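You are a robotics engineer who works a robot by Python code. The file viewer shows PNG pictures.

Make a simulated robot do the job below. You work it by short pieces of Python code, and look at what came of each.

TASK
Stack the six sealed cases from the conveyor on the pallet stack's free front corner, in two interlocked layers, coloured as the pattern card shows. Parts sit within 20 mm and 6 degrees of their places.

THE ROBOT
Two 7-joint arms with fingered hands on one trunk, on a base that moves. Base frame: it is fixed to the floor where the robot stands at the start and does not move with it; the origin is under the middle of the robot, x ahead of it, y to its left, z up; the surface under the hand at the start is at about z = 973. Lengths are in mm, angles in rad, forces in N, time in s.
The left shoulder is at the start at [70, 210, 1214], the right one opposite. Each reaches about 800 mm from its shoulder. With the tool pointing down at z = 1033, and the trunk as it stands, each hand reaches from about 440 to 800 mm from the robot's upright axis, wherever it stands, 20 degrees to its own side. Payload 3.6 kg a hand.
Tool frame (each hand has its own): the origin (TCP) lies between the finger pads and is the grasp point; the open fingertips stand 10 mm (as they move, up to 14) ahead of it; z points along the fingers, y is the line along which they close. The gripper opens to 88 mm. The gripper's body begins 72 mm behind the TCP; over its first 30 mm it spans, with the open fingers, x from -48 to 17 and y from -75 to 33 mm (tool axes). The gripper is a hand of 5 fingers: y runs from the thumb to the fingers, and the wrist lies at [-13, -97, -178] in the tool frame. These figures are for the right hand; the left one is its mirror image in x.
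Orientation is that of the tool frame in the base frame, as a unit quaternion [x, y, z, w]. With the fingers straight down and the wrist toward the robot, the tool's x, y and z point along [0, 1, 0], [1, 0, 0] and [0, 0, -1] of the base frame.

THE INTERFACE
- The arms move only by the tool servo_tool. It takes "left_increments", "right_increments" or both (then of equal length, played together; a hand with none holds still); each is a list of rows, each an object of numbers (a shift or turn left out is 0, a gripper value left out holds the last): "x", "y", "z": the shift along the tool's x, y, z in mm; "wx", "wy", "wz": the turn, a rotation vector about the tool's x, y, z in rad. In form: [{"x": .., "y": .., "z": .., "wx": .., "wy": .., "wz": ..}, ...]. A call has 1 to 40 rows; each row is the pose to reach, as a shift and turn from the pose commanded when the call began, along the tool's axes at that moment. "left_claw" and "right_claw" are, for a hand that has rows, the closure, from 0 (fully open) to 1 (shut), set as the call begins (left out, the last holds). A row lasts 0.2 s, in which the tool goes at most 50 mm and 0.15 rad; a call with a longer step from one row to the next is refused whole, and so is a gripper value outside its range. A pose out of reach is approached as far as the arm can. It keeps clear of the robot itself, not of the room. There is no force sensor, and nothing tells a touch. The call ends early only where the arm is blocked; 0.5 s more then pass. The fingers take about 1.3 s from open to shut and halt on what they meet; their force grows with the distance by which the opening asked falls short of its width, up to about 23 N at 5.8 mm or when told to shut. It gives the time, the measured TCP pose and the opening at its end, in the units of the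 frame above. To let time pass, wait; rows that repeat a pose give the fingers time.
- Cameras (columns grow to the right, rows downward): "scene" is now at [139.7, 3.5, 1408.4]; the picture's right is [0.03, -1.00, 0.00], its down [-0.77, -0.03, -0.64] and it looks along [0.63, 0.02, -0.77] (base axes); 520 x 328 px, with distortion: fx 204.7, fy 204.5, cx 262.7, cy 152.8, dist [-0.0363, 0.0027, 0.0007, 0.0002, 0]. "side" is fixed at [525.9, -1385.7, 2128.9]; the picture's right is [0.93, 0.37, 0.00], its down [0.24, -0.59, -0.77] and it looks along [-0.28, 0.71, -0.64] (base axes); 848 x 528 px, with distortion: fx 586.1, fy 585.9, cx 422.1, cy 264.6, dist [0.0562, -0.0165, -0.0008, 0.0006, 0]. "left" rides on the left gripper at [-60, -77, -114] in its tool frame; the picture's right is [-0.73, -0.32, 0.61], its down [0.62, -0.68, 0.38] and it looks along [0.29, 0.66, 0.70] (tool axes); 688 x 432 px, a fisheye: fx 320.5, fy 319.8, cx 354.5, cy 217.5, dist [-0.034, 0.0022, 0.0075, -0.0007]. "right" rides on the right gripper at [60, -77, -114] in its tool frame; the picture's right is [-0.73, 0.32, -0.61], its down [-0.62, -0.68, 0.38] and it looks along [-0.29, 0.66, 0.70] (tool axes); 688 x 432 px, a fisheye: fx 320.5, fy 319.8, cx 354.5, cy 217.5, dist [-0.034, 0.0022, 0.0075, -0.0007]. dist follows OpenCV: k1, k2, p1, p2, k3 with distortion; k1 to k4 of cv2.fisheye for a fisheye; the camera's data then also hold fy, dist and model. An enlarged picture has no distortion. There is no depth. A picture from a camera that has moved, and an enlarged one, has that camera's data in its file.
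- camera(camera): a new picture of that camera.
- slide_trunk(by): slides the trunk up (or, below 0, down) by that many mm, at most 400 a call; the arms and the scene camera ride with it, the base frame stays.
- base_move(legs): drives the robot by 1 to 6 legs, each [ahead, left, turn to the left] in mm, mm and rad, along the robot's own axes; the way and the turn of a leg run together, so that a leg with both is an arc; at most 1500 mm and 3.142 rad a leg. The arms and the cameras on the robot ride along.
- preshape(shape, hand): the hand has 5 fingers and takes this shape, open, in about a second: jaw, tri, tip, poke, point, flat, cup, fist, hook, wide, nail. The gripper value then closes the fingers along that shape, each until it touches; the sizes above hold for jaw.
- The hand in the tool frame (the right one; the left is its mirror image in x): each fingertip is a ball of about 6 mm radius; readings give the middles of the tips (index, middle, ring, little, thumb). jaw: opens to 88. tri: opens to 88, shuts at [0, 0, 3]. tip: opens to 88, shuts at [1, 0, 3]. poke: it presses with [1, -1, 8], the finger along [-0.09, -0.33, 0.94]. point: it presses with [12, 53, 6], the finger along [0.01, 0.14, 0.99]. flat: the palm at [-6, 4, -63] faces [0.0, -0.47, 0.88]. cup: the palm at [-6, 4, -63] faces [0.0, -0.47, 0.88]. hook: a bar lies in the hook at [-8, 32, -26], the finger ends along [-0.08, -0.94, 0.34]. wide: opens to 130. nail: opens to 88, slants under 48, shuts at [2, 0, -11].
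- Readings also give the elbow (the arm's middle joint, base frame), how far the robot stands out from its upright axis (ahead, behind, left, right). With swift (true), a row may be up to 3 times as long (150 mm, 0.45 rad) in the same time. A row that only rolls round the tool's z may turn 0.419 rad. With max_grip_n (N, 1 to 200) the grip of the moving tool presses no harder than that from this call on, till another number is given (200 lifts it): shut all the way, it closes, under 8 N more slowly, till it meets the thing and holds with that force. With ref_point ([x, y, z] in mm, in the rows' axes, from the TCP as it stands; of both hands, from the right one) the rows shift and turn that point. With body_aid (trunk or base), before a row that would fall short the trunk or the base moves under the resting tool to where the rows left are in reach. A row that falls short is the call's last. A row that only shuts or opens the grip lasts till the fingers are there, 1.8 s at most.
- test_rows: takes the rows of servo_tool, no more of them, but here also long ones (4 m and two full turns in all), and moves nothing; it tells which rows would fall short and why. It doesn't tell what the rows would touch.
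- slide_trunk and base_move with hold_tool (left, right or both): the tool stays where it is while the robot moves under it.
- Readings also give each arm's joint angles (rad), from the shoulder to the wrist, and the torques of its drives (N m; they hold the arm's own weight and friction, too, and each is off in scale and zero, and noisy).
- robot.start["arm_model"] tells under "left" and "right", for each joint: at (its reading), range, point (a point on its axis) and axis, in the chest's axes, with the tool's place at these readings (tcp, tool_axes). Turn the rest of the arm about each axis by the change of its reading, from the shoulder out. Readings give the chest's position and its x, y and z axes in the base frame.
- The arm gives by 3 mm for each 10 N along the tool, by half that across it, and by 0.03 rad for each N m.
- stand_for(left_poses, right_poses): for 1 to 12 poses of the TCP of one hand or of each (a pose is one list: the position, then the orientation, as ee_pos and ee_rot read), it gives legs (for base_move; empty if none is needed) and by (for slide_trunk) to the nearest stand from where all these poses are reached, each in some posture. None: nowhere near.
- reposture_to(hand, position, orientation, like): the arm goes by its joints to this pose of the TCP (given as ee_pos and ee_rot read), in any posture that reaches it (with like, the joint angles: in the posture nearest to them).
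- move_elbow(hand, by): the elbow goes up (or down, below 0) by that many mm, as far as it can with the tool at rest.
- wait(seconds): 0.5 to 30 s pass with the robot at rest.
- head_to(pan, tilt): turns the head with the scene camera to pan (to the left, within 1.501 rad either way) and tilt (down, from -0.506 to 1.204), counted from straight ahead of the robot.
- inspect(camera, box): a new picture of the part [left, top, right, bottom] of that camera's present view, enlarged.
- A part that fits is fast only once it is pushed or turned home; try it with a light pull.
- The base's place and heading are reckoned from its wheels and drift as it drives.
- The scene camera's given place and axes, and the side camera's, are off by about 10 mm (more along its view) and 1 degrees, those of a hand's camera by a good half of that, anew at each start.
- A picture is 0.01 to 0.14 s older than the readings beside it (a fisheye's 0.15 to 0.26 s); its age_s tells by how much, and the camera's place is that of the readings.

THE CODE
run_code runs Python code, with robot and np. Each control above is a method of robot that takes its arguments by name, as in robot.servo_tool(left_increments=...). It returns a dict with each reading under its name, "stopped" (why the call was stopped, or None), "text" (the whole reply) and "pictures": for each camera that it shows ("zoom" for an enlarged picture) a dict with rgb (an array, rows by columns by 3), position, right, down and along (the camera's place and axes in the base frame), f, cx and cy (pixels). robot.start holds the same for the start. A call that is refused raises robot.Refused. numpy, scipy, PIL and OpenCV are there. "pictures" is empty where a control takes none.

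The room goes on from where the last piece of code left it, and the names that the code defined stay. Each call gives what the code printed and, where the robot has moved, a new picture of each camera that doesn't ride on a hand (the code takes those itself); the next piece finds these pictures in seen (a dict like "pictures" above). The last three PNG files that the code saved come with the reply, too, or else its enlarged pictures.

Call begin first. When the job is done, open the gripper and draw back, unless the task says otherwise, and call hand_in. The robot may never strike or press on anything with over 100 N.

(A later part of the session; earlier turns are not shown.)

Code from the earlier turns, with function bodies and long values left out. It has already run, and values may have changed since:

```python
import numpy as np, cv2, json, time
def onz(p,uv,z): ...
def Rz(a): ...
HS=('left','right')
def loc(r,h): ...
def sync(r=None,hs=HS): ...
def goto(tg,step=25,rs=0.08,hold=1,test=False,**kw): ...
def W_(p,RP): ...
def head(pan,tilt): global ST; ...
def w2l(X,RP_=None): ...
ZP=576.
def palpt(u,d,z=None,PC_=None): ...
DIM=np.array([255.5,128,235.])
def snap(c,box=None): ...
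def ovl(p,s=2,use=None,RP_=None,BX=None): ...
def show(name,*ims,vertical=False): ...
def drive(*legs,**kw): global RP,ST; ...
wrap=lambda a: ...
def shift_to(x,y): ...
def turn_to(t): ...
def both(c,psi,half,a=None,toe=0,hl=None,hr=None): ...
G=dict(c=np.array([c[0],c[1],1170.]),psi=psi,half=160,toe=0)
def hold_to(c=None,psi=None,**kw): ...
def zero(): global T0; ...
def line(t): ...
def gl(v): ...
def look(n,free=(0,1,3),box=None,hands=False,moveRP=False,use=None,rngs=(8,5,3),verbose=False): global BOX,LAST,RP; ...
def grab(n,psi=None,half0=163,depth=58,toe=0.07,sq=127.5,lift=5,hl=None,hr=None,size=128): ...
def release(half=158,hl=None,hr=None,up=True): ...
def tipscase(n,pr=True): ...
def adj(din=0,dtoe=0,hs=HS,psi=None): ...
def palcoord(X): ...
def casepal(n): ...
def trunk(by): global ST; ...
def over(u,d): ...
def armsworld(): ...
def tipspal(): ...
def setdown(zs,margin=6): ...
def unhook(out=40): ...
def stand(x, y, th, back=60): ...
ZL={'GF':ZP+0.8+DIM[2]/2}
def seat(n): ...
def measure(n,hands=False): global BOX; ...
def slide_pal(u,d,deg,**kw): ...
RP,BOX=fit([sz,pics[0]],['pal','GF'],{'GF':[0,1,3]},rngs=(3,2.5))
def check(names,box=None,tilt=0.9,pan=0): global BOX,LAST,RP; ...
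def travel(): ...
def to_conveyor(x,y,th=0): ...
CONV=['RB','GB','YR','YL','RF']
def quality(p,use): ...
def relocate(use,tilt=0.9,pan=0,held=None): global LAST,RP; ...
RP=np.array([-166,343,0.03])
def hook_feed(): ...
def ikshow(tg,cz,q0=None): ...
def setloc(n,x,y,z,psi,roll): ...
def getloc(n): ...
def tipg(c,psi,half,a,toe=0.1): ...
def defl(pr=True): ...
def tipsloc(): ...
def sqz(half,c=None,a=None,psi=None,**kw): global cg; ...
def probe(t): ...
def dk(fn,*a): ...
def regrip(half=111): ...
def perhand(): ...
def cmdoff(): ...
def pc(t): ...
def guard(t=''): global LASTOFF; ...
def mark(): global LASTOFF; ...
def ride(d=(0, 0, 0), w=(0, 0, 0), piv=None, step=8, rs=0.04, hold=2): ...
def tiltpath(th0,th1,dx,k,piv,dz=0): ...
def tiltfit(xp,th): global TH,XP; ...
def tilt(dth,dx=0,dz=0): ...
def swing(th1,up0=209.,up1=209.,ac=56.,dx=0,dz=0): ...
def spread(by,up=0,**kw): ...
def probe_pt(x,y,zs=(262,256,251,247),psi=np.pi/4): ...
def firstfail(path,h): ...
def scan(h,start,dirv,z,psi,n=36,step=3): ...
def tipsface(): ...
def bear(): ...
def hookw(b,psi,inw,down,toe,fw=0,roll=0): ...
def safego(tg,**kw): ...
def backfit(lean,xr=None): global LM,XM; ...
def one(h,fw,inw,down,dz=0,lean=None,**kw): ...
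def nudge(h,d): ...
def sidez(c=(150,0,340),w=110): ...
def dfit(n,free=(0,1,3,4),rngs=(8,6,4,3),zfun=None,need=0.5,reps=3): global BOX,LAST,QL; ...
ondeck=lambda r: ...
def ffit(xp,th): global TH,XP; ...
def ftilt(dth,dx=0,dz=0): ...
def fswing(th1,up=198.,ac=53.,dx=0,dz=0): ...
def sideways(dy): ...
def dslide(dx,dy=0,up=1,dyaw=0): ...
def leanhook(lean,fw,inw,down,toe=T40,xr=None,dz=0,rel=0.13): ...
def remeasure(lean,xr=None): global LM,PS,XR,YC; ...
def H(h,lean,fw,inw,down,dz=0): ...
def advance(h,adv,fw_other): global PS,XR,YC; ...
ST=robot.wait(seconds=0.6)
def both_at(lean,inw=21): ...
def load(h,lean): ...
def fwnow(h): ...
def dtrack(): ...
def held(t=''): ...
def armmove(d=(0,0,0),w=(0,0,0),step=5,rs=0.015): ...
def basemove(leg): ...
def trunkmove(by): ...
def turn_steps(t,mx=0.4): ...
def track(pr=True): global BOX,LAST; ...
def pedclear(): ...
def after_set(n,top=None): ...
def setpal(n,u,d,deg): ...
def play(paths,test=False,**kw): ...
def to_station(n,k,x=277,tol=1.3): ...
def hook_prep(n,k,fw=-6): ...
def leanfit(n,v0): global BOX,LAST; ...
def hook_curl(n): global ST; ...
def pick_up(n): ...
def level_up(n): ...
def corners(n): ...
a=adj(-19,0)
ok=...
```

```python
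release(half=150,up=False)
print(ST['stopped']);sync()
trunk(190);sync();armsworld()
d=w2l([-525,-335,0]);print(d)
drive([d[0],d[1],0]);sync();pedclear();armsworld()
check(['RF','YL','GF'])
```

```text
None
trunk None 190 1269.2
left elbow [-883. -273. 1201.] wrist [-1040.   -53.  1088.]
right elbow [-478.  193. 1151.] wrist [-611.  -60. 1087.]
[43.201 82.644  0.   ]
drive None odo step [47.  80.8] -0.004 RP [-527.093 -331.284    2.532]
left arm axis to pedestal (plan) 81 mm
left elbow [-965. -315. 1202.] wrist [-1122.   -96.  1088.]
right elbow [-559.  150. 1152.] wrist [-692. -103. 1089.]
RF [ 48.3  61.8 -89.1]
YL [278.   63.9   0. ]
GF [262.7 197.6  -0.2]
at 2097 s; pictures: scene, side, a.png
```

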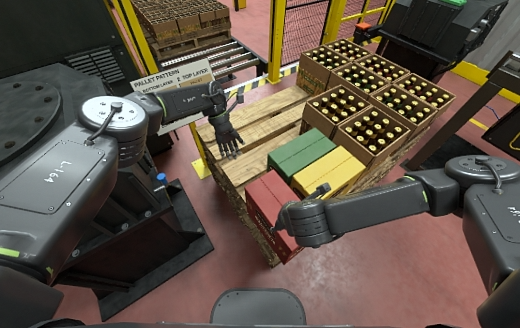

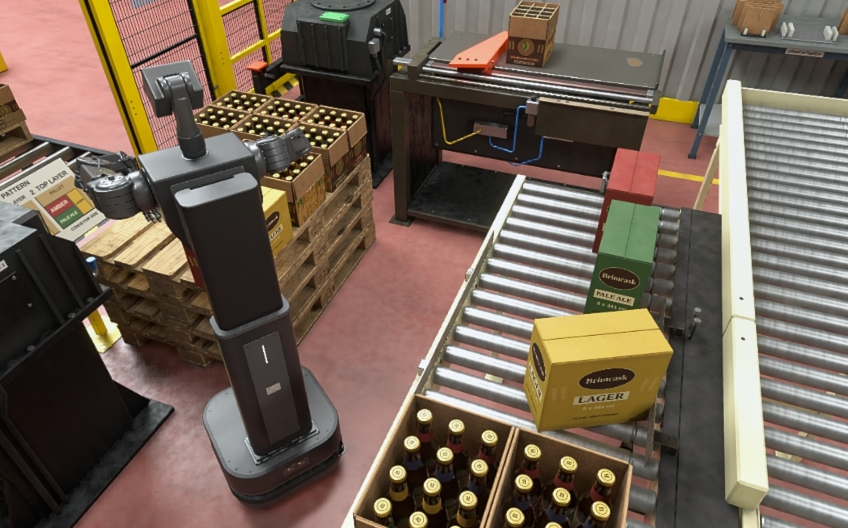

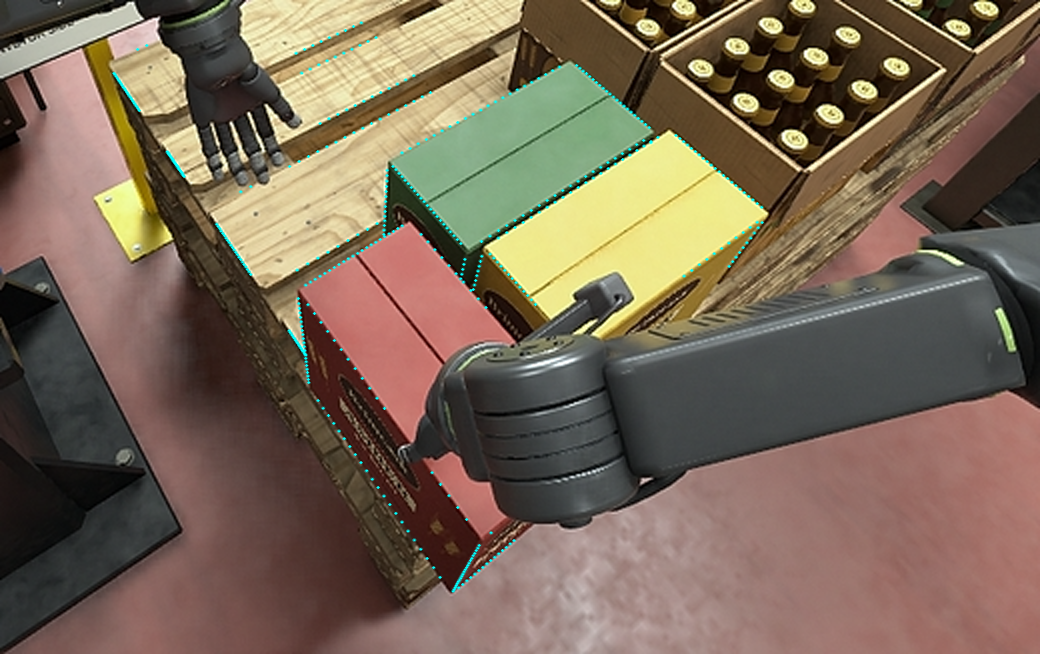

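```python
c,ps=gl(BOX['RF']);print(c,ps,G['psi'])
if abs(wrap(ps-G['psi']))>1.5: ps=wrap(ps+np.pi)
top=BOX['RF'][2]+DIM[2]/2
safego(both([c[0],c[1],top+130],ps,163,toe=.07),step=20,rs=0.08)
trunk(-100);sync()
cf=w2l(palpt(66,132));
print(goto(both([cf[0],cf[1],top-52],ps,150,toe=.07),test=True)['text'][:300])
G.update(c=np.array([c[0],c[1],top-52]),psi=ps,toe=.07,half=163,n='RF',lift=0,ds=0)
safego(both(G['c'],ps,163,toe=.07),step=18,rs=0.08);pedclear();armsworld()
zero();G['half']=125;hold_to(step=7,hold=2);G['lift']=6;hold_to(G['c']+[0,0,6],hold=1);line('grab')
measure('RF')
```

```text
[414.618 -73.546 693.112] -0.9374245681276197 -0.9816639625131192
Traceback (most recent call last):
  File "code181", line 4, in <module>
    safego(both([c[0],c[1],top+130],ps,163,toe=.07),step=20,rs=0.08)
    ~~~~~~^^^^^^^^^^^^^^^^^^^^^^^^^^^^^^^^^^^^^^^^^^^^^^^^^^^^^^^^^^
  File "code121", line 9, in safego
    tr=goto(tg,test=True,**kw);assert tr['text'].startswith('every'),tr['text'][:300]
                                      ~~~~~~~~~~~~~~~~~~~~~^^^^^^^^^
AssertionError: right hand would fall short: row 4, 5, 6, 7, 8 (row 4: joint 5 at its end (1 is at the shoulder); short by 8.0 mm and 0.0 rad; another posture of the arm reaches the last pose; with body_aid the robot looks for a place from which the rows are in reach)
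left fingertips at the last pose, as now bent (
at 2097 s; pictures: scene, side
```

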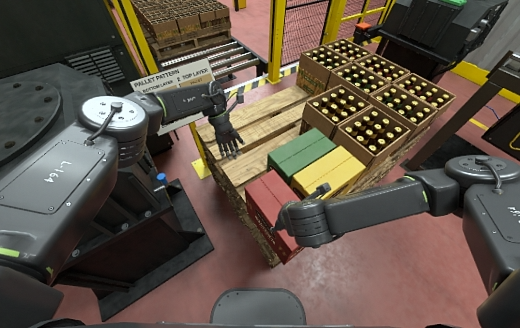

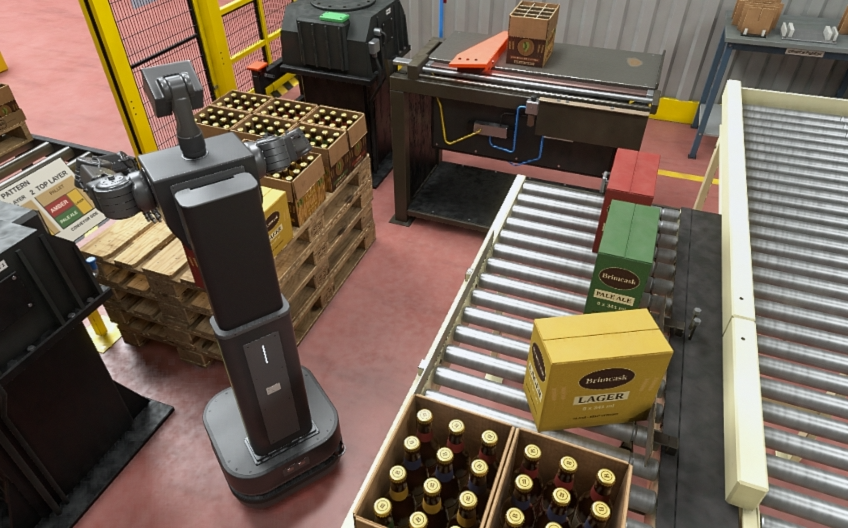

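```python
print([loc(ST,h)[0].round() for h in HS],[ (np.array(ST[h+'_fingertips'])@loc(ST,h)[1].T+loc(ST,h)[0])[:,2].min().round() for h in HS])
drive([0,0,-0.26]);sync()
check(['RF','YL','GF'])
c,ps=gl(BOX['RF']);print(c,ps)
print(goto(both([c[0],c[1],top+130],ps,163,toe=.07),test=True)['text'][:300])
```

```text
[array([538.,  59., 925.]), array([387., -42., 928.])] [np.float64(852.0), np.float64(853.0)]
drive None odo step [-3.6  1.9] -0.266 RP [-524.328 -333.232    2.269]
RF [ 47.6  61.9 -89.1]
YL [277.3  63.9  -0.2]
GF [262.1 192.3   0.2]
[423.618  34.672 693.112] -0.6778861551772213
every row is in reach
left fingertips at the last pose, as now bent (base frame): [[-1027.0, -203.0, 855.0], [-1018.0, -219.0, 845.0], [-1017.0, -238.0, 851.0], [-1013.0, -259.0, 870.0], [-1037.0, -183.0, 895.0]]
right fingertips at the last pose, as now bent (base frame): [[-732.0, -107.0, 854.0],
at 2100 s; pictures: scene, side, a.png
```

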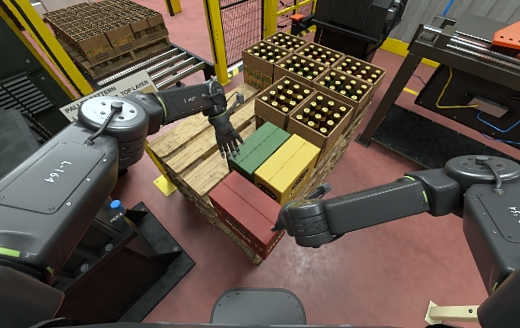

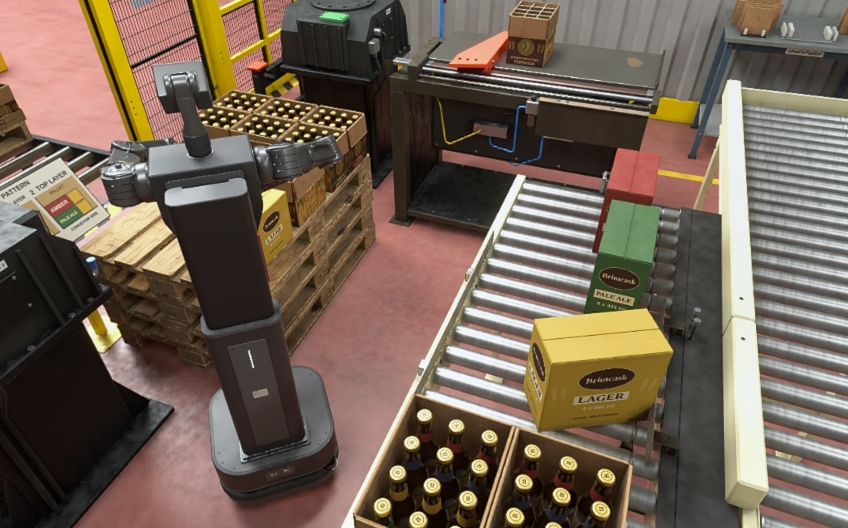

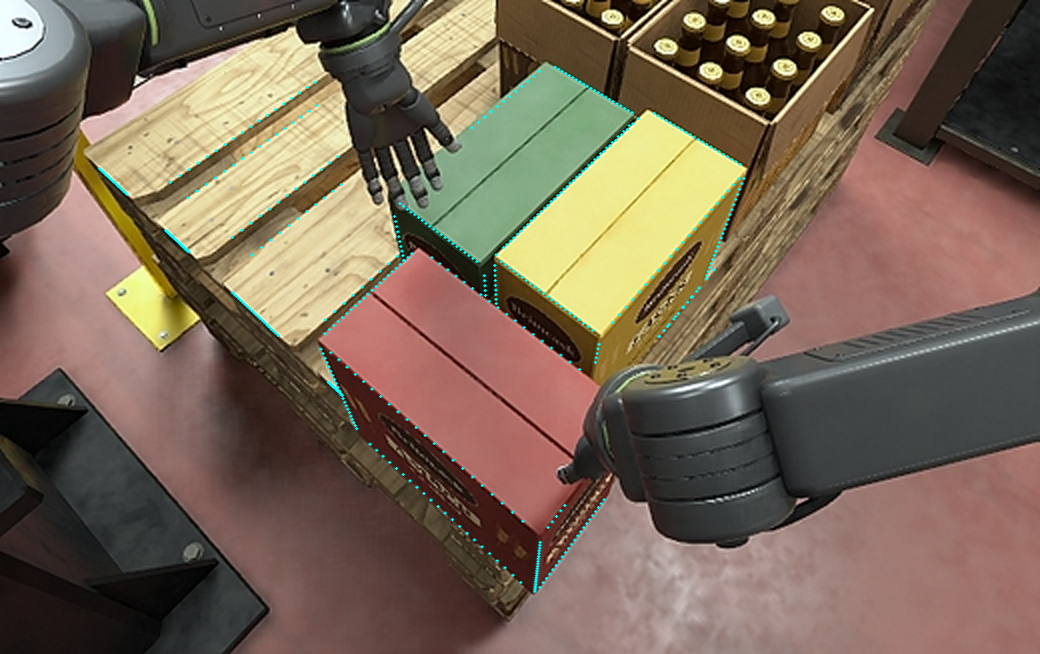

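```python
setpal('GF',261.8,198.1,0.1)
safego(both([c[0],c[1],top+130],ps,163,toe=.07),step=20,rs=0.08);pedclear()
trunk(-100);sync()
cf=w2l(palpt(66,132));
print(goto(both([cf[0],cf[1],top-52],ps,150,toe=.07),test=True)['text'][:100])
G.update(c=np.array([c[0],c[1],top-52]),psi=ps,toe=.07,half=163,n='RF',lift=0,ds=0)
safego(both(G['c'],ps,163,toe=.07),step=18,rs=0.08);pedclear();armsworld()
zero();G['half']=125;hold_to(step=7,hold=2);G['lift']=6;hold_to(G['c']+[0,0,6],hold=1);line('grab')
measure('RF')
ok=slide_pal(60,110,-90);pedclear();print(corners('RF')[:4])
```

```text
left arm axis to pedestal (plan) 42 mm
trunk None -100 1168.8
every row is in reach
left fingertips at the last pose, as now bent (base frame): [[-1089.0, -201.0,
Traceback (most recent call last):
  File "code183", line 7, in <module>
    safego(both(G['c'],ps,163,toe=.07),step=18,rs=0.08);pedclear();armsworld()
    ~~~~~~^^^^^^^^^^^^^^^^^^^^^^^^^^^^^^^^^^^^^^^^^^^^^
  File "code121", line 9, in safego
    tr=goto(tg,test=True,**kw);assert tr['text'].startswith('every'),tr['text'][:300]
                                      ~~~~~~~~~~~~~~~~~~~~~^^^^^^^^^
AssertionError: right hand would fall short: row 4, 5, 6, 7 (row 4: joint 5 at its end (1 is at the shoulder); short by 4.0 mm and 0.0 rad; another posture of the arm reaches the last pose; with body_aid the robot looks for a place from which the rows are in reach)
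left fingertips at the last pose, as now bent (bas
at 2104 s; pictures: scene, side
```

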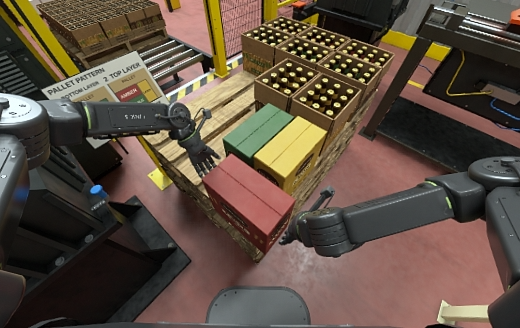

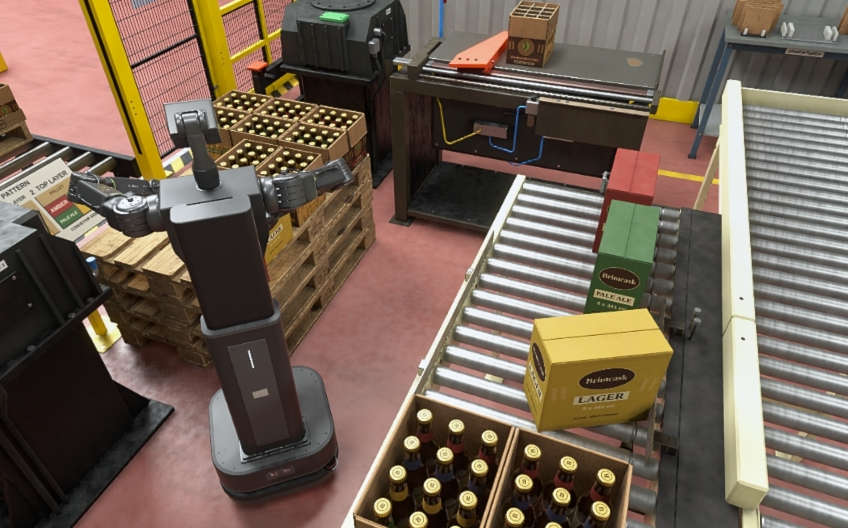

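```python
armsworld();pedclear();print(np.round(ST['left_joint angles'],2),np.round(ST['right_joint angles'],2))
print([j['range'] for j in robot.start['arm_model']['right']['joints']] if 'joints' in robot.start['arm_model']['right'] else robot.start['arm_model']['right'])
safego(both([c[0],c[1],top+30],ps,147,toe=.07),step=6,rs=0.08);armsworld();pedclear()
head(0.95,0.75);s=snap('scene');show('a.png',cv2.resize(s['rgb'],None,fx=2,fy=2,interpolation=cv2.INTER_CUBIC));head(0,0.9)
```

```text
left elbow [-1021.  -316.  1137.] wrist [-1047.   -69.   981.]
right elbow [-406.  151. 1067.] wrist [-595.  -55.  980.]
left arm axis to pedestal (plan) 44 mm
[ 1.5   0.62 -2.1   1.35 -0.88  1.   -1.89] [ 1.18  0.75 -2.    2.38 -2.78  1.1   1.04]
{'at': [2.26683, 0.58242, -1.75249, 1.72404, 1.58738, -1.41215, 1.13795], 'range': [[-1.15192, 2.96706], [-0.40143, 2.56563], [-2.56563, 2.56563], [0.03491, 2.51327], [-2.86234, 2.86234], [-1.41372, 1.41372], [-3.00197, 3.00197]], 'point': [[66.9, -142.9, 0.2], [66.9, -210.9, 0.2], [125.8, -261.5, 49.6], [278.5, -355.8, 171.0], [339.0, -284.5, 199.1], [423.5, -107.1, 224.0], [456.8, -107.1, 180.2]], 'axis': [[0.0, -1.0, -0.0005], [0.6432, 0.0004, -0.7657], [0.6395, -0.5503, 0.5369], [-0.5565, 0.1505, 0.8171], [0.4266, 0.8957, 0.1256], [0.7221, -0.4209, 0.549], [0.6052, -0.0002, -0.7961]], 'slides': [False, False, False, False, False, False, False], 'tcp': [521.2, -94.5, 46.6], 'tool_axes': [[0.0014, 1.0, 0.0008], [1.0, -0.0014, 0.0042], [0.0042, 0.0007, -1.0]]}
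left elbow [-1020.  -313.  1138.] wrist [-1032.   -67.   982.]
right elbow [-419.  150. 1066.] wrist [-609.  -55.  980.]
left arm axis to pedestal (plan) 45 mm
at 2108 s; pictures: scene, side, a.png
```

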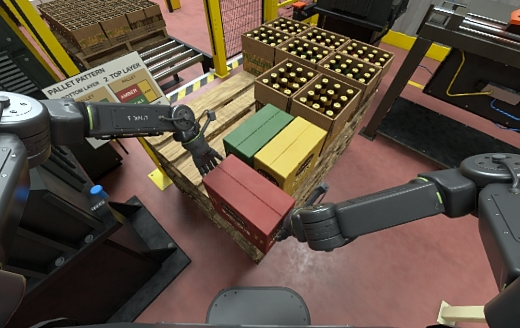

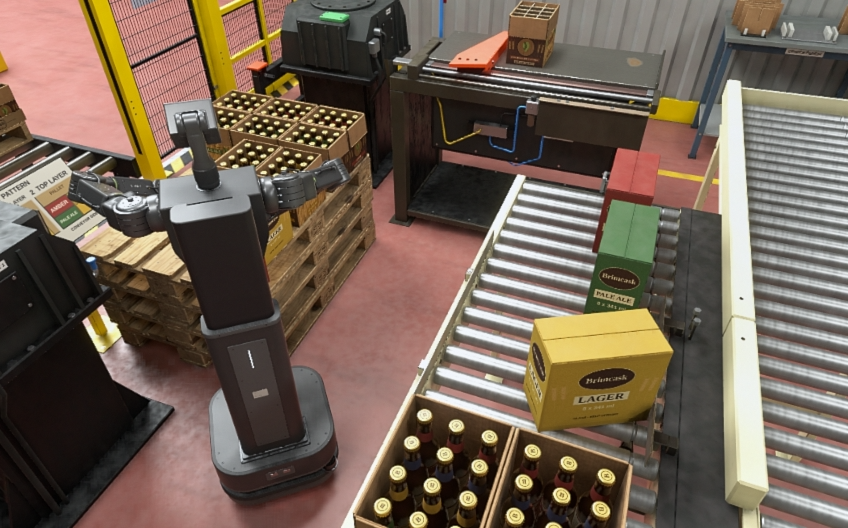

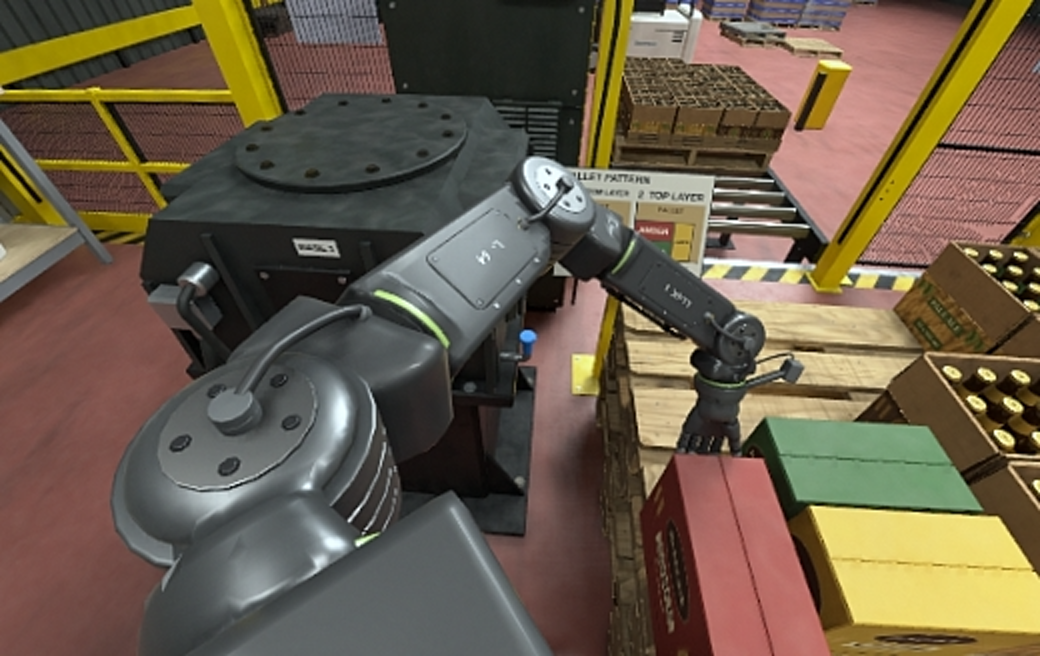

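```python
trunk(-55);sync()
safego(both(G['c'],ps,147,toe=.07),step=12,rs=0.08);pedclear();armsworld()
zero();G['half']=125;hold_to(step=7,hold=2);G['lift']=6;hold_to(G['c']+[0,0,6],hold=1);line('grab')
measure('RF')
ok=slide_pal(60,110,-90);pedclear();print(corners('RF')[:4])
```

```text
trunk None -55 1114.1
left arm axis to pedestal (plan) 50 mm
left elbow [-1016.  -307.  1063.] wrist [-1032.   -67.   897.]
right elbow [-422.  144.  996.] wrist [-612.  -55.  898.]
   grab N [35.1, 25.1] Fz [18.1, 9.1] give [ 0.9 10.6 -4.5] t 2115.2
   -> RF [ 47.2  61.7 -89.1] lean if free 0.1 deg
   moved N [24.0, 38.6] Fz [6.8, 4.4] give [ 0.1 10.8 -3.3] t 2117.2
   -> RF [ 58.1 105.9 -89.4] lean if free 0.2 deg
left arm axis to pedestal (plan) 59 mm
[[123. -21. 576.]
 [121. 234. 576.]
 [ -7. 233. 576.]
 [ -5. -22. 576.]]
at 2117 s; pictures: scene, side, 2997_zoom.png, 3001_zoom.png
```

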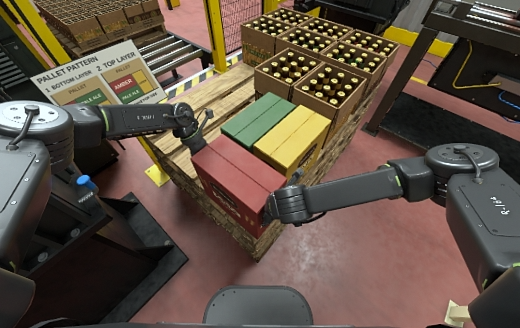

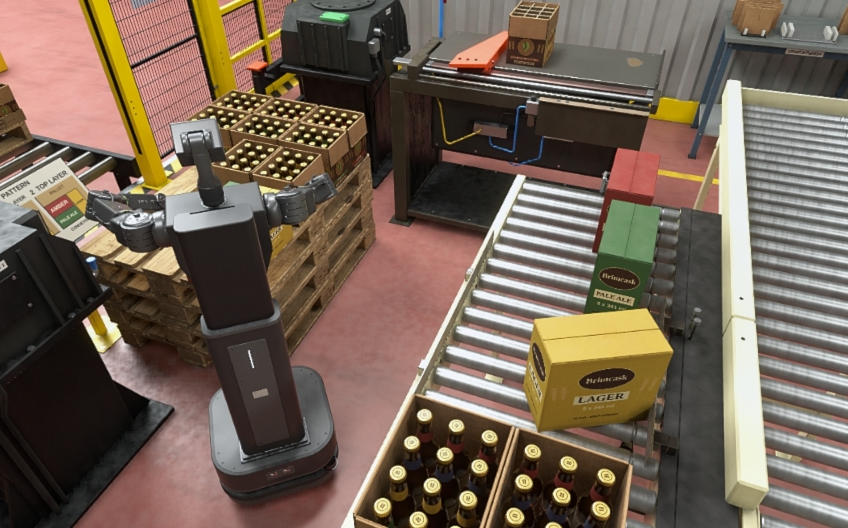

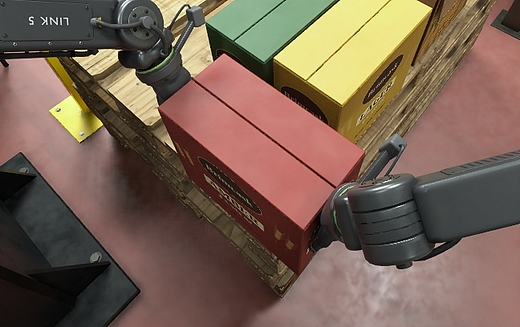

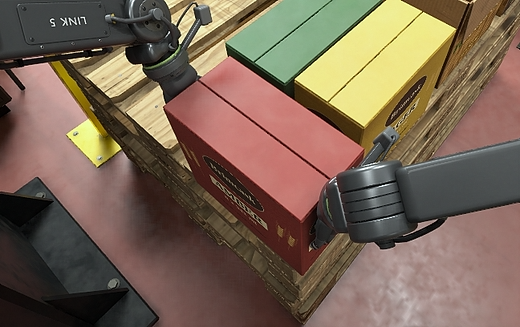

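```python
ok=slide_pal(66,132,-90.3);pedclear();print(corners('RF')[:4]);pc('there')
```

```text
moved N [23.4, 34.4] Fz [7.9, 8.8] give [-0.7 11.5 -2. ] t 2118.8
   -> RF [ 65.7 132.3  89.6] lean if free 0.2 deg
left arm axis to pedestal (plan) 73 mm
[[129.   4. 576.]
 [131. 259. 576.]
 [  3. 260. 576.]
 [  1.   5. 576.]]
    there l real [ -7.3 -11.   -3.2] mine [ -6.3 -10.2  -2.2] | r real [11.6 10.5  2.2] mine [10.5 11.   2.2] N [23.4, 34.4] t 2118.8
at 2119 s; pictures: scene, side, 3006_zoom.png
```

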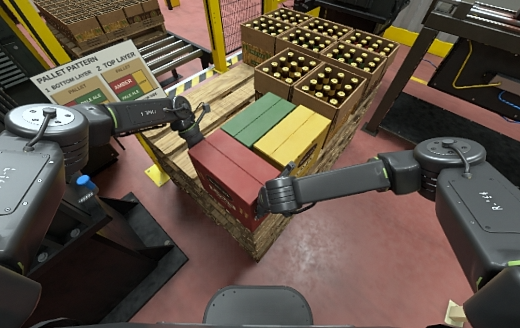

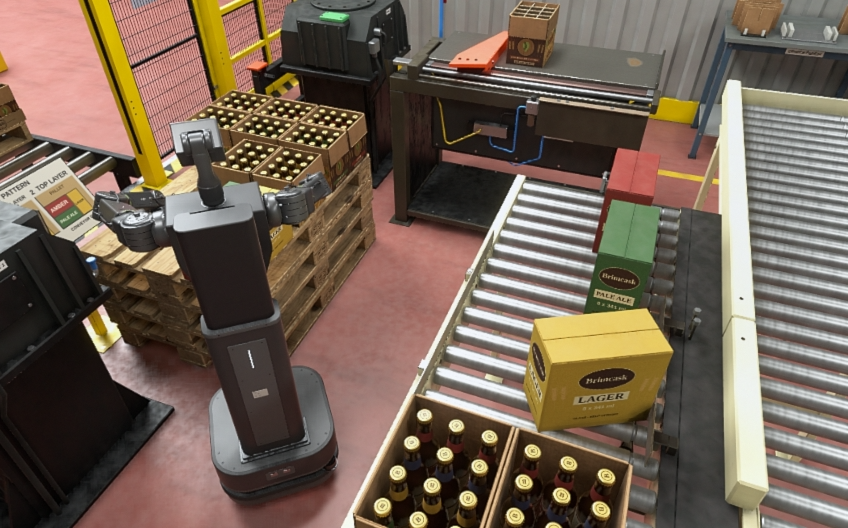

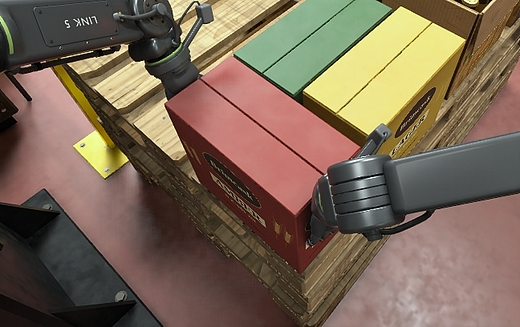

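```python
release(half=148,up=False);sync()
trunk(230);sync()
print([ (np.array(ST[h+'_fingertips'])@loc(ST,h)[1].T+loc(ST,h)[0])[:,2].min().round() for h in HS])
safego(both([420,0,1080],0,190,toe=.07),step=25,rs=0.08);sync();armsworld()
shift_to(-390,-300);shift_to(-400,100);turn_to(np.pi+0.011);sync()
relocate(['pal','GF','YL','RF']);shift_to(-450,150);sync()
relocate(['pal','GF','YL','RF'])
check(['RF','YL','GF'])
```

```text
trunk None 230 1341.4
[np.float64(891.0), np.float64(891.0)]
left elbow [-1036.  -454.  1351.] wrist [-969. -202. 1218.]
right elbow [-319.  154. 1345.] wrist [-582.  129. 1219.]
drive None odo step [ -55.2 -126.9] 0.002 RP [-391.993 -294.13     2.277]
drive None odo step [ 307.9 -247.6] -0.013 RP [-403.323  100.843    2.264]
drive None odo step [-0.9 -1.8] 0.893 RP [-401.314  101.294   -3.126]
located [-399.756  103.008   -3.146] was [-401.314  101.294   -3.126] quality 0.85
drive None odo step [ 52.7 -51.5] -0.004 RP [-452.202  154.729    3.133]
located [-452.191  155.205    3.132] was [-452.202  154.729    3.133] quality 0.89
RF [ 66.7 133.4  89.4]
YL [277.5  64.   -0.1]
GF [262.8 197.6   0.2]
at 2143 s; pictures: scene, side, a.png
```

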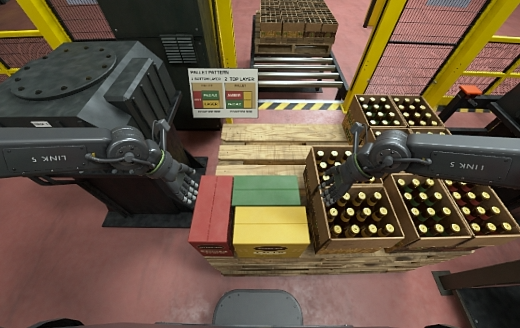

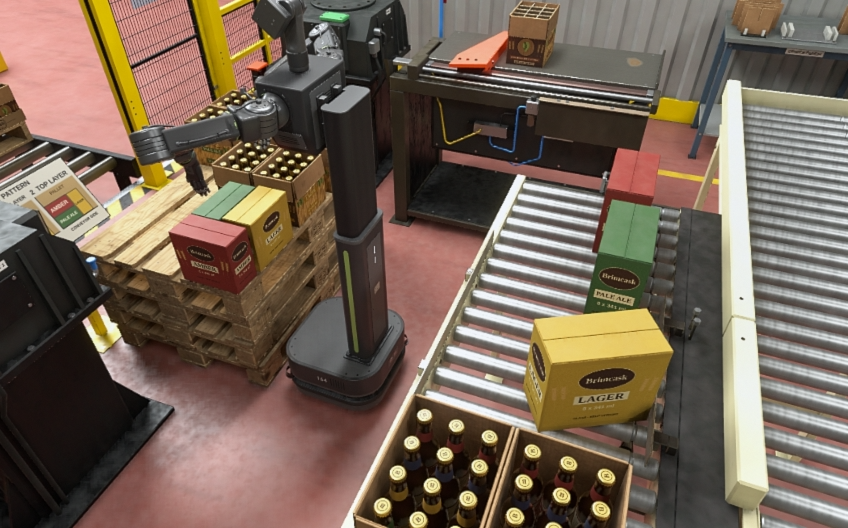

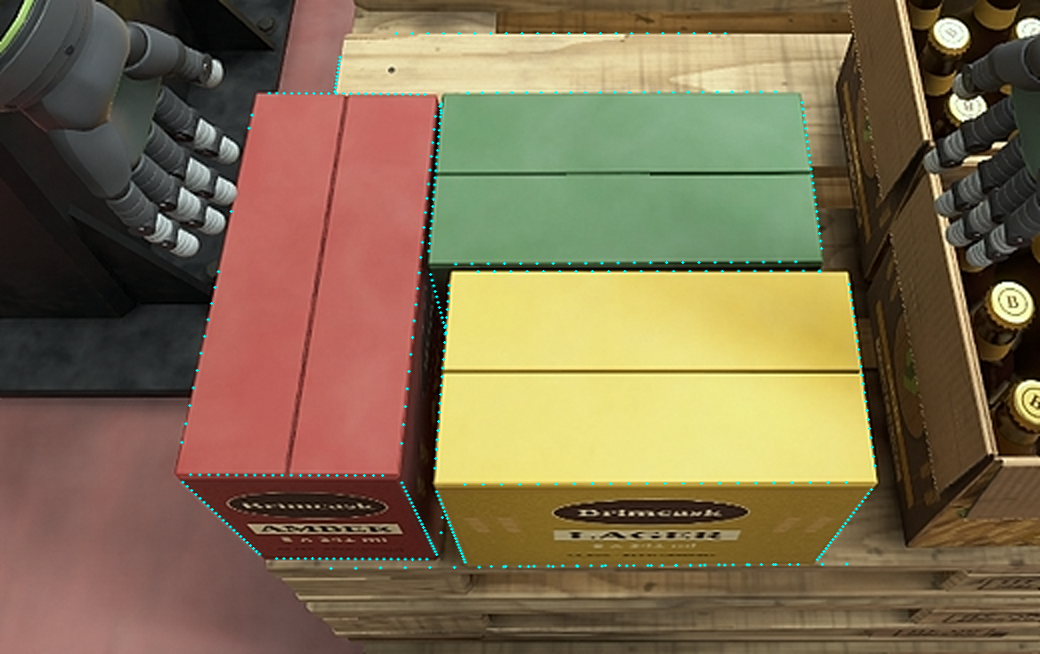

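```python
trunk(-130);sync()
c,ps=gl(BOX['YL']);top=BOX['YL'][2]+DIM[2]/2;print(c,ps)
G.update(n='YL',psi=ps)
def rt(half,z,h='right',toe=0.16): return {h:tipg([c[0],c[1],z],ps,half,1.5,toe)[h]}
safego(rt(127.4+6+16,top+45),step=20,rs=0.08)
tipspal()
s=snap('scene',[230,130,400,270]);show('a.png',s['rgb'])
print(goto(rt(127.4+6+16,top-42),test=True)['text'][:60],goto(rt(110,top-42),test=True)['text'][:60])
```

```text
trunk None -130 1216.7
[376.47  -37.732 693.112] 0.019216451765980302
left [[55.0, 120.0], [56.0, 101.0], [54.0, 83.0], [51.0, 61.0]]
right [[426.0, 82.0], [429.0, 65.0], [428.0, 46.0], [432.0, 26.0]]
every row is in reach
right fingertips at the last pose, as  every row is in reach
right fingertips at the last pose, as
at 2147 s; pictures: scene, side, a.png
```

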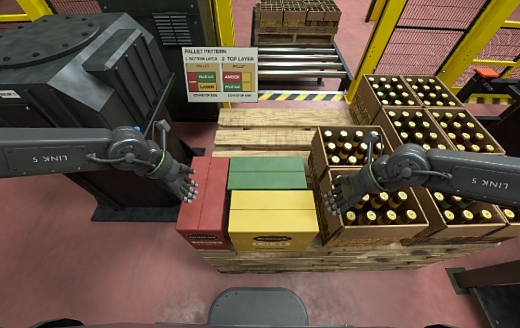

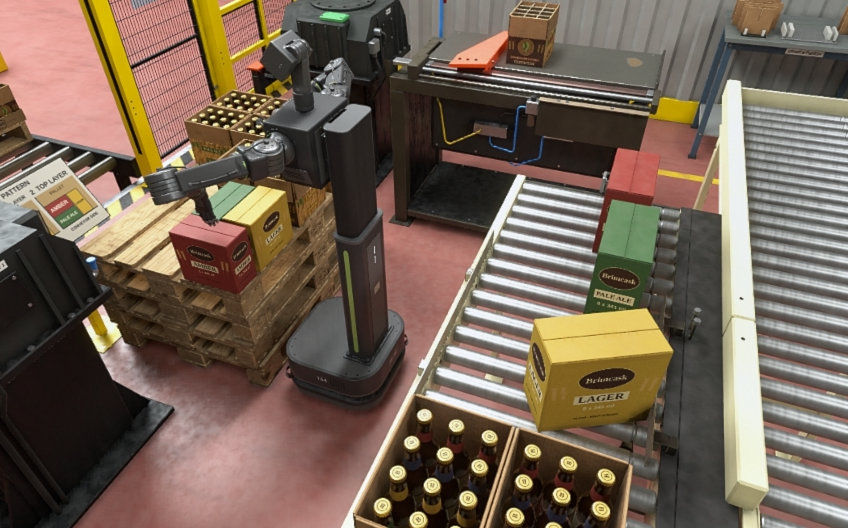

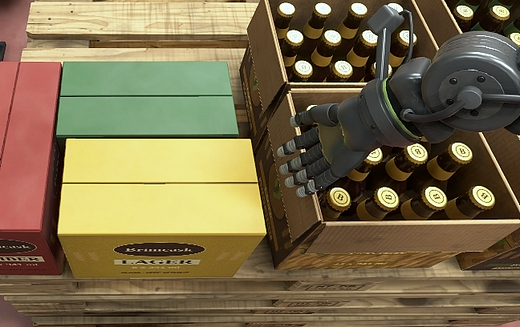

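```python
safego(rt(127.4+6+14,top-40),step=12,rs=0.08);zero();tipspal();pc('down')
safego(rt(127.4+6-12,top-40),step=4);tipspal();pc('push1');u0=BOX['YL'].copy()
setpal('YL',271,64,0);look('YL');print(casepal('YL'))
```

```text
left [[54.0, 119.0], [55.0, 100.0], [54.0, 82.0], [51.0, 60.0]]
right [[422.0, 81.0], [427.0, 63.0], [427.0, 44.0], [430.0, 24.0]]
    down l real [-1.   0.2  0.3] mine [-0.1  0.1  0.1] | r real [ 1.   0.9 -1.1] mine [ 0.1  1.1 -1.6] N [-0.0, 0.0] t 2150.7
left [[56.0, 119.0], [56.0, 100.0], [55.0, 82.0], [52.0, 61.0]]
right [[411.0, 82.0], [410.0, 63.0], [411.0, 43.0], [411.0, 24.0]]
    push1 l real [-0.8  0.7 -0.1] mine [-0.2  1.4 -0.4] | r real [ 0.3  5.7 -1.7] mine [ 0.2  6.7 -2.4] N [-1.0, 7.2] t 2153.1
[278.   63.9 576.   -0.4   0.    0. ]
at 2153 s; pictures: scene, side, 3049_zoom.png
```

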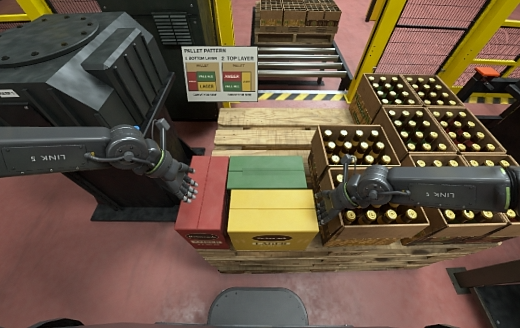

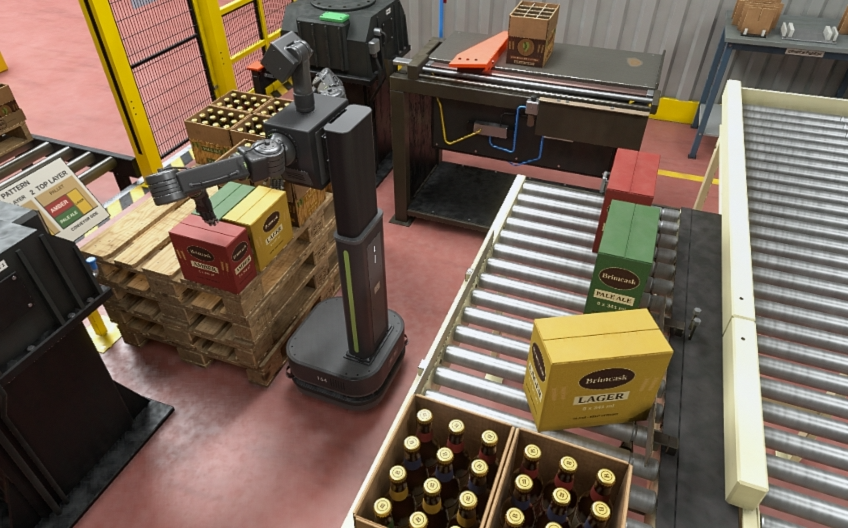

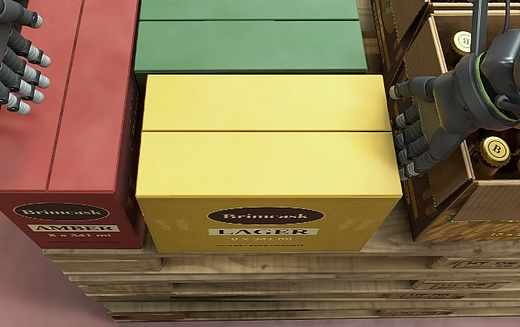

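```python
hf_=127.4+6-12
for i in range(5):
    u=casepal('YL')[0]
    if u<263.8: break
    st_=min(9,max(3,u-262.5));hf_-=st_
    safego(rt(hf_,top-40),step=3);pc('push');look('YL');print(hf_,casepal('YL'));tipspal()
```

```text
push l real [-1.1  0.9 -0.1] mine [-0.5  1.7 -0.4] | r real [-3.  11.8  0.2] mine [-3.  11.6 -1.1] N [1.1, 14.0] t 2154.9
112.4 [270.3  64.5 576.   -0.2   0.    0. ]
left [[56.0, 119.0], [57.0, 101.0], [55.0, 82.0], [52.0, 61.0]]
right [[404.0, 85.0], [403.0, 66.0], [403.0, 48.0], [408.0, 27.0]]
    push l real [-0.7  1.2 -0. ] mine [ 0.2  1.1 -0.3] | r real [-0.4  8.7 -0.6] mine [-0.9  9.2 -1.4] N [0.7, 14.1] t 2156.7
104.6 [261.3  64.6 576.   -0.1   0.    0. ]
left [[55.0, 118.0], [56.0, 100.0], [55.0, 82.0], [52.0, 60.0]]
right [[392.0, 82.0], [391.0, 64.0], [391.0, 45.0], [396.0, 25.0]]
at 2157 s; pictures: scene, side, 3055_zoom.png, 3060_zoom.png
```

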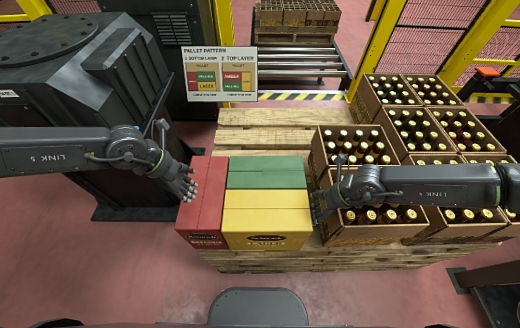

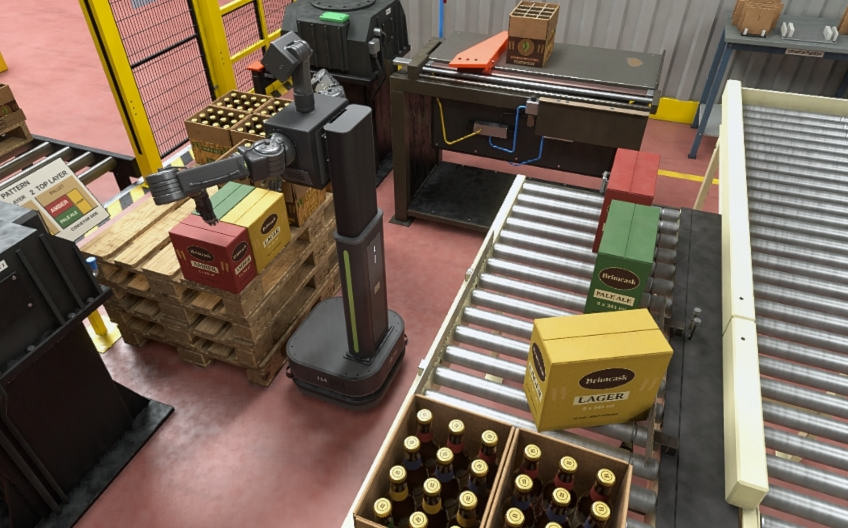

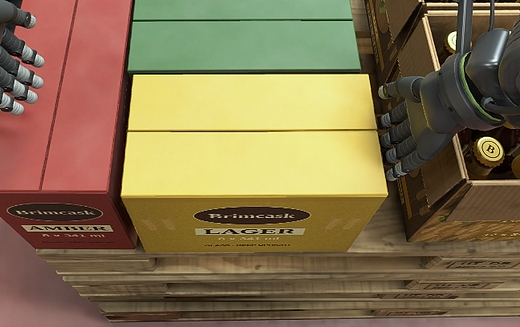

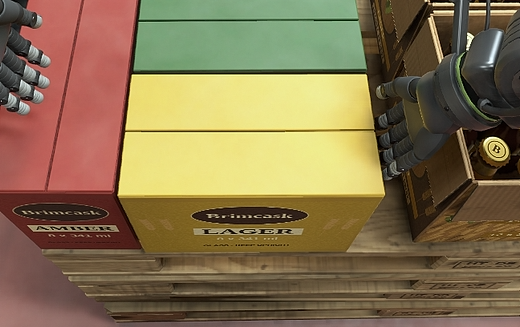

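```python
safego(rt(127.4+6-4,top-40),step=6);safego(rt(127.4+6-4,top+60),step=15);sync()
check(['RF','YL','GF'])
BOT={n:BOX[n].copy() for n in ('RF','YL','GF')}
travel();print([ (np.array(ST[h+'_fingertips'])@loc(ST,h)[1].T+loc(ST,h)[0])[:,2].min().round() for h in HS])
shift_to(-310,100);turn_to(0);sync()
relocate(CONV)
shift_to(-170,-300);sync();relocate(CONV)
print(look('YR'));show('b.png',ovl(LAST[0],2,use=CONV))
```

```text
RF [ 71.3 132.8  89. ]
YL [262.6  64.6   0. ]
GF [263.9 192.1  -0. ]
trunk None 189.0 1399.8
[np.float64(1253.0), np.float64(1253.0)]
drive None odo step [-147.    59.4] 0.001 RP [-307.112   95.304    3.133]
drive None odo step [ 2.5 -3. ] -3.202 RP [-309.628   98.299   -0.069]
located [-311.322   98.848   -0.005] was [-309.628   98.299   -0.069] quality 0.83
drive None odo step [ 144.8 -401.6] -0.003 RP [-168.44  -303.436   -0.008]
located [-166.571 -311.405    0.002] was [-168.44  -303.436   -0.008] quality 0.88
[ 554.207 -441.84  1097.779    0.521    0.       0.   ]
at 2185 s; pictures: scene, side, a.png, b.png
```

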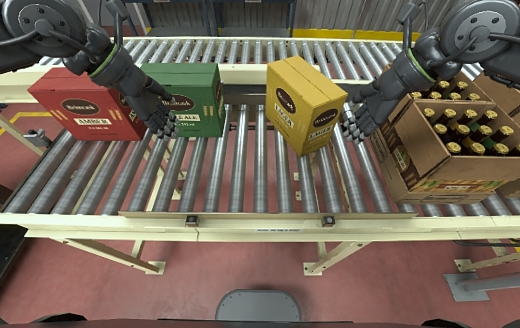

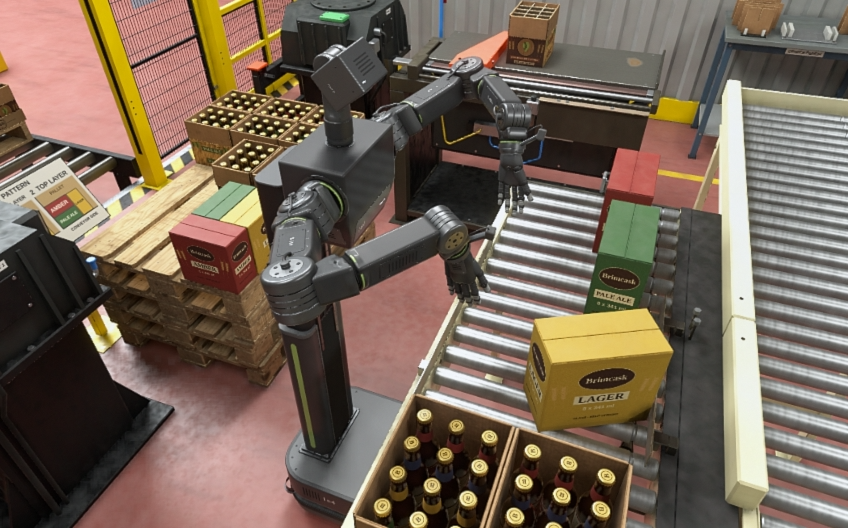

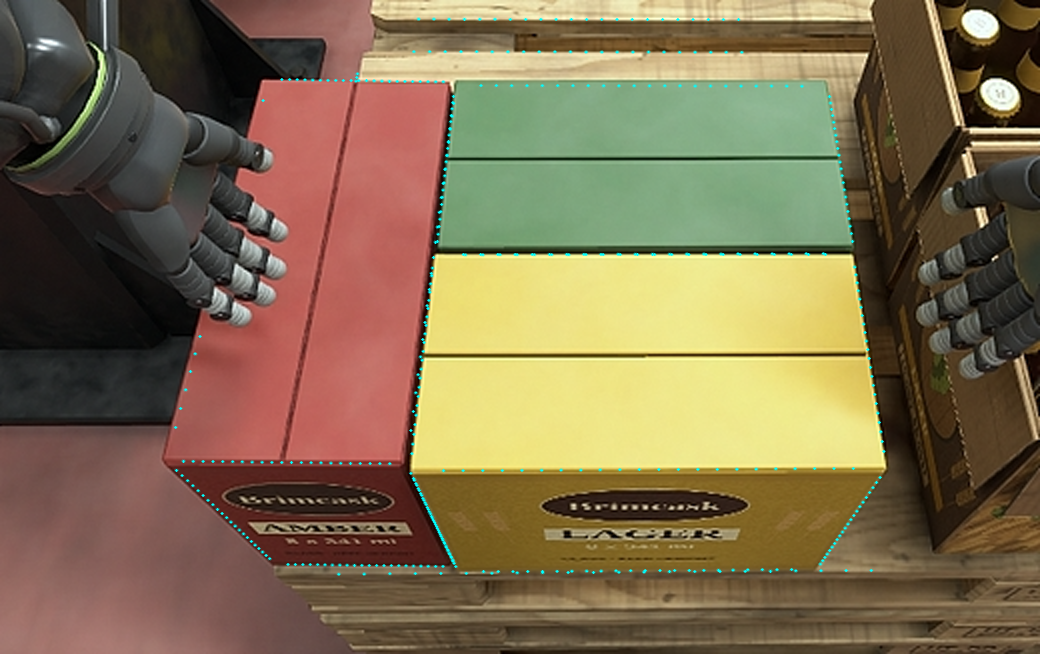

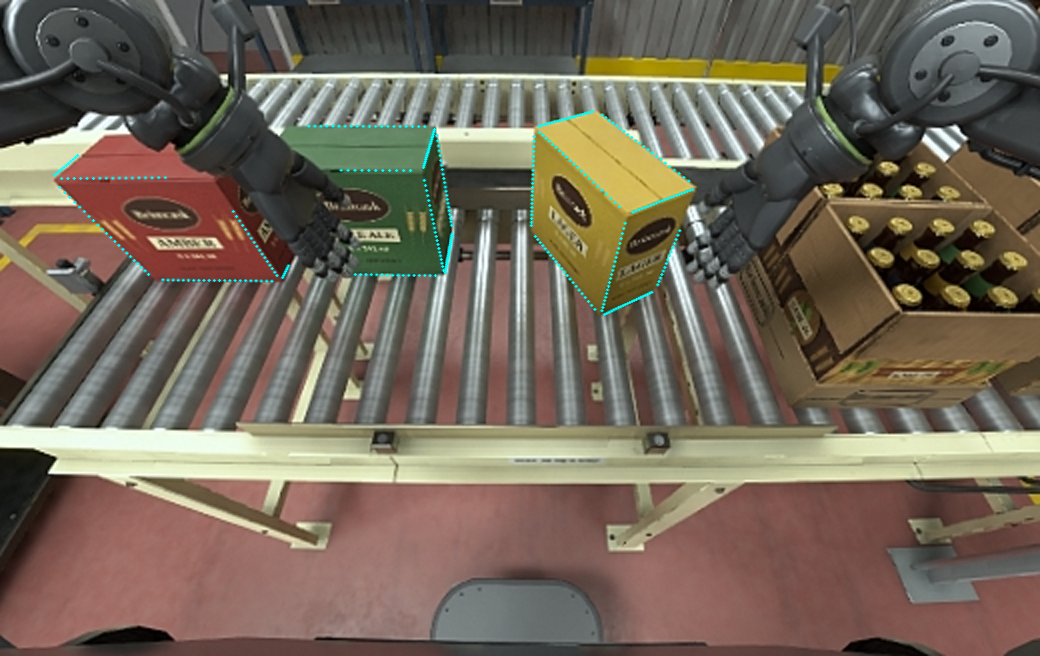

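```python
setpal('RF',66.5,133,89.4);setpal('GF',262.3,197.6,0.1);setpal('YL',261.8,64.5,0)
BOT={n:BOX[n].copy() for n in ('RF','YL','GF')}
S=W_(LAST[0],RP)
for uv in ((146,274),(166,274),(304,275),(322,275),(312,268)): print(uv,onz(S,uv,5).round())
c,ps=gl(BOX['YR']);print(c,ps);top=BOX['YR'][2]+DIM[2]/2
ps=wrap(BOX['YR'][3]-RP[2])
for off in (0,-40):
    cc2=c+Rz(ps)@[off,0,0]
    print(off,goto(both([cc2[0],cc2[1],top+125],ps,99,toe=.07),test=True,step=30)['text'][:330])
```

```text
(146, 274) [[136. 449.   5.]]
(166, 274) [[140. 314.   5.]]
(304, 275) [[ 155. -611.    5.]]
(322, 275) [[ 156. -732.    5.]]
(312, 268) [[ 197. -670.    5.]]
[ 720.566 -131.607 1097.779] -1.0513982933229196
0 right hand would fall short: row 8, 9, 10, 11, 12, 13 (row 8: joint 3, 6 at its end (1 is at the shoulder); short by 30.0 mm and 0.052 rad; no clear posture reaches the last pose from here; it does with the base 200.0 mm ahead and 0.0 to the left; with body_aid the robot looks for a place from which the rows are in reach)
left f
-40 right hand would fall short: row 8, 9, 10, 11, 12, 13 (row 8: joint 3, 6 at its end (1 is at the shoulder); short by 16.0 mm and 0.035 rad; no clear posture reaches the last pose from here; it does with the base 200.0 mm ahead and 0.0 to the left; with body_aid the robot looks for a place from which the rows are in reach)
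left f
at 2185 s; pictures: scene, side
```

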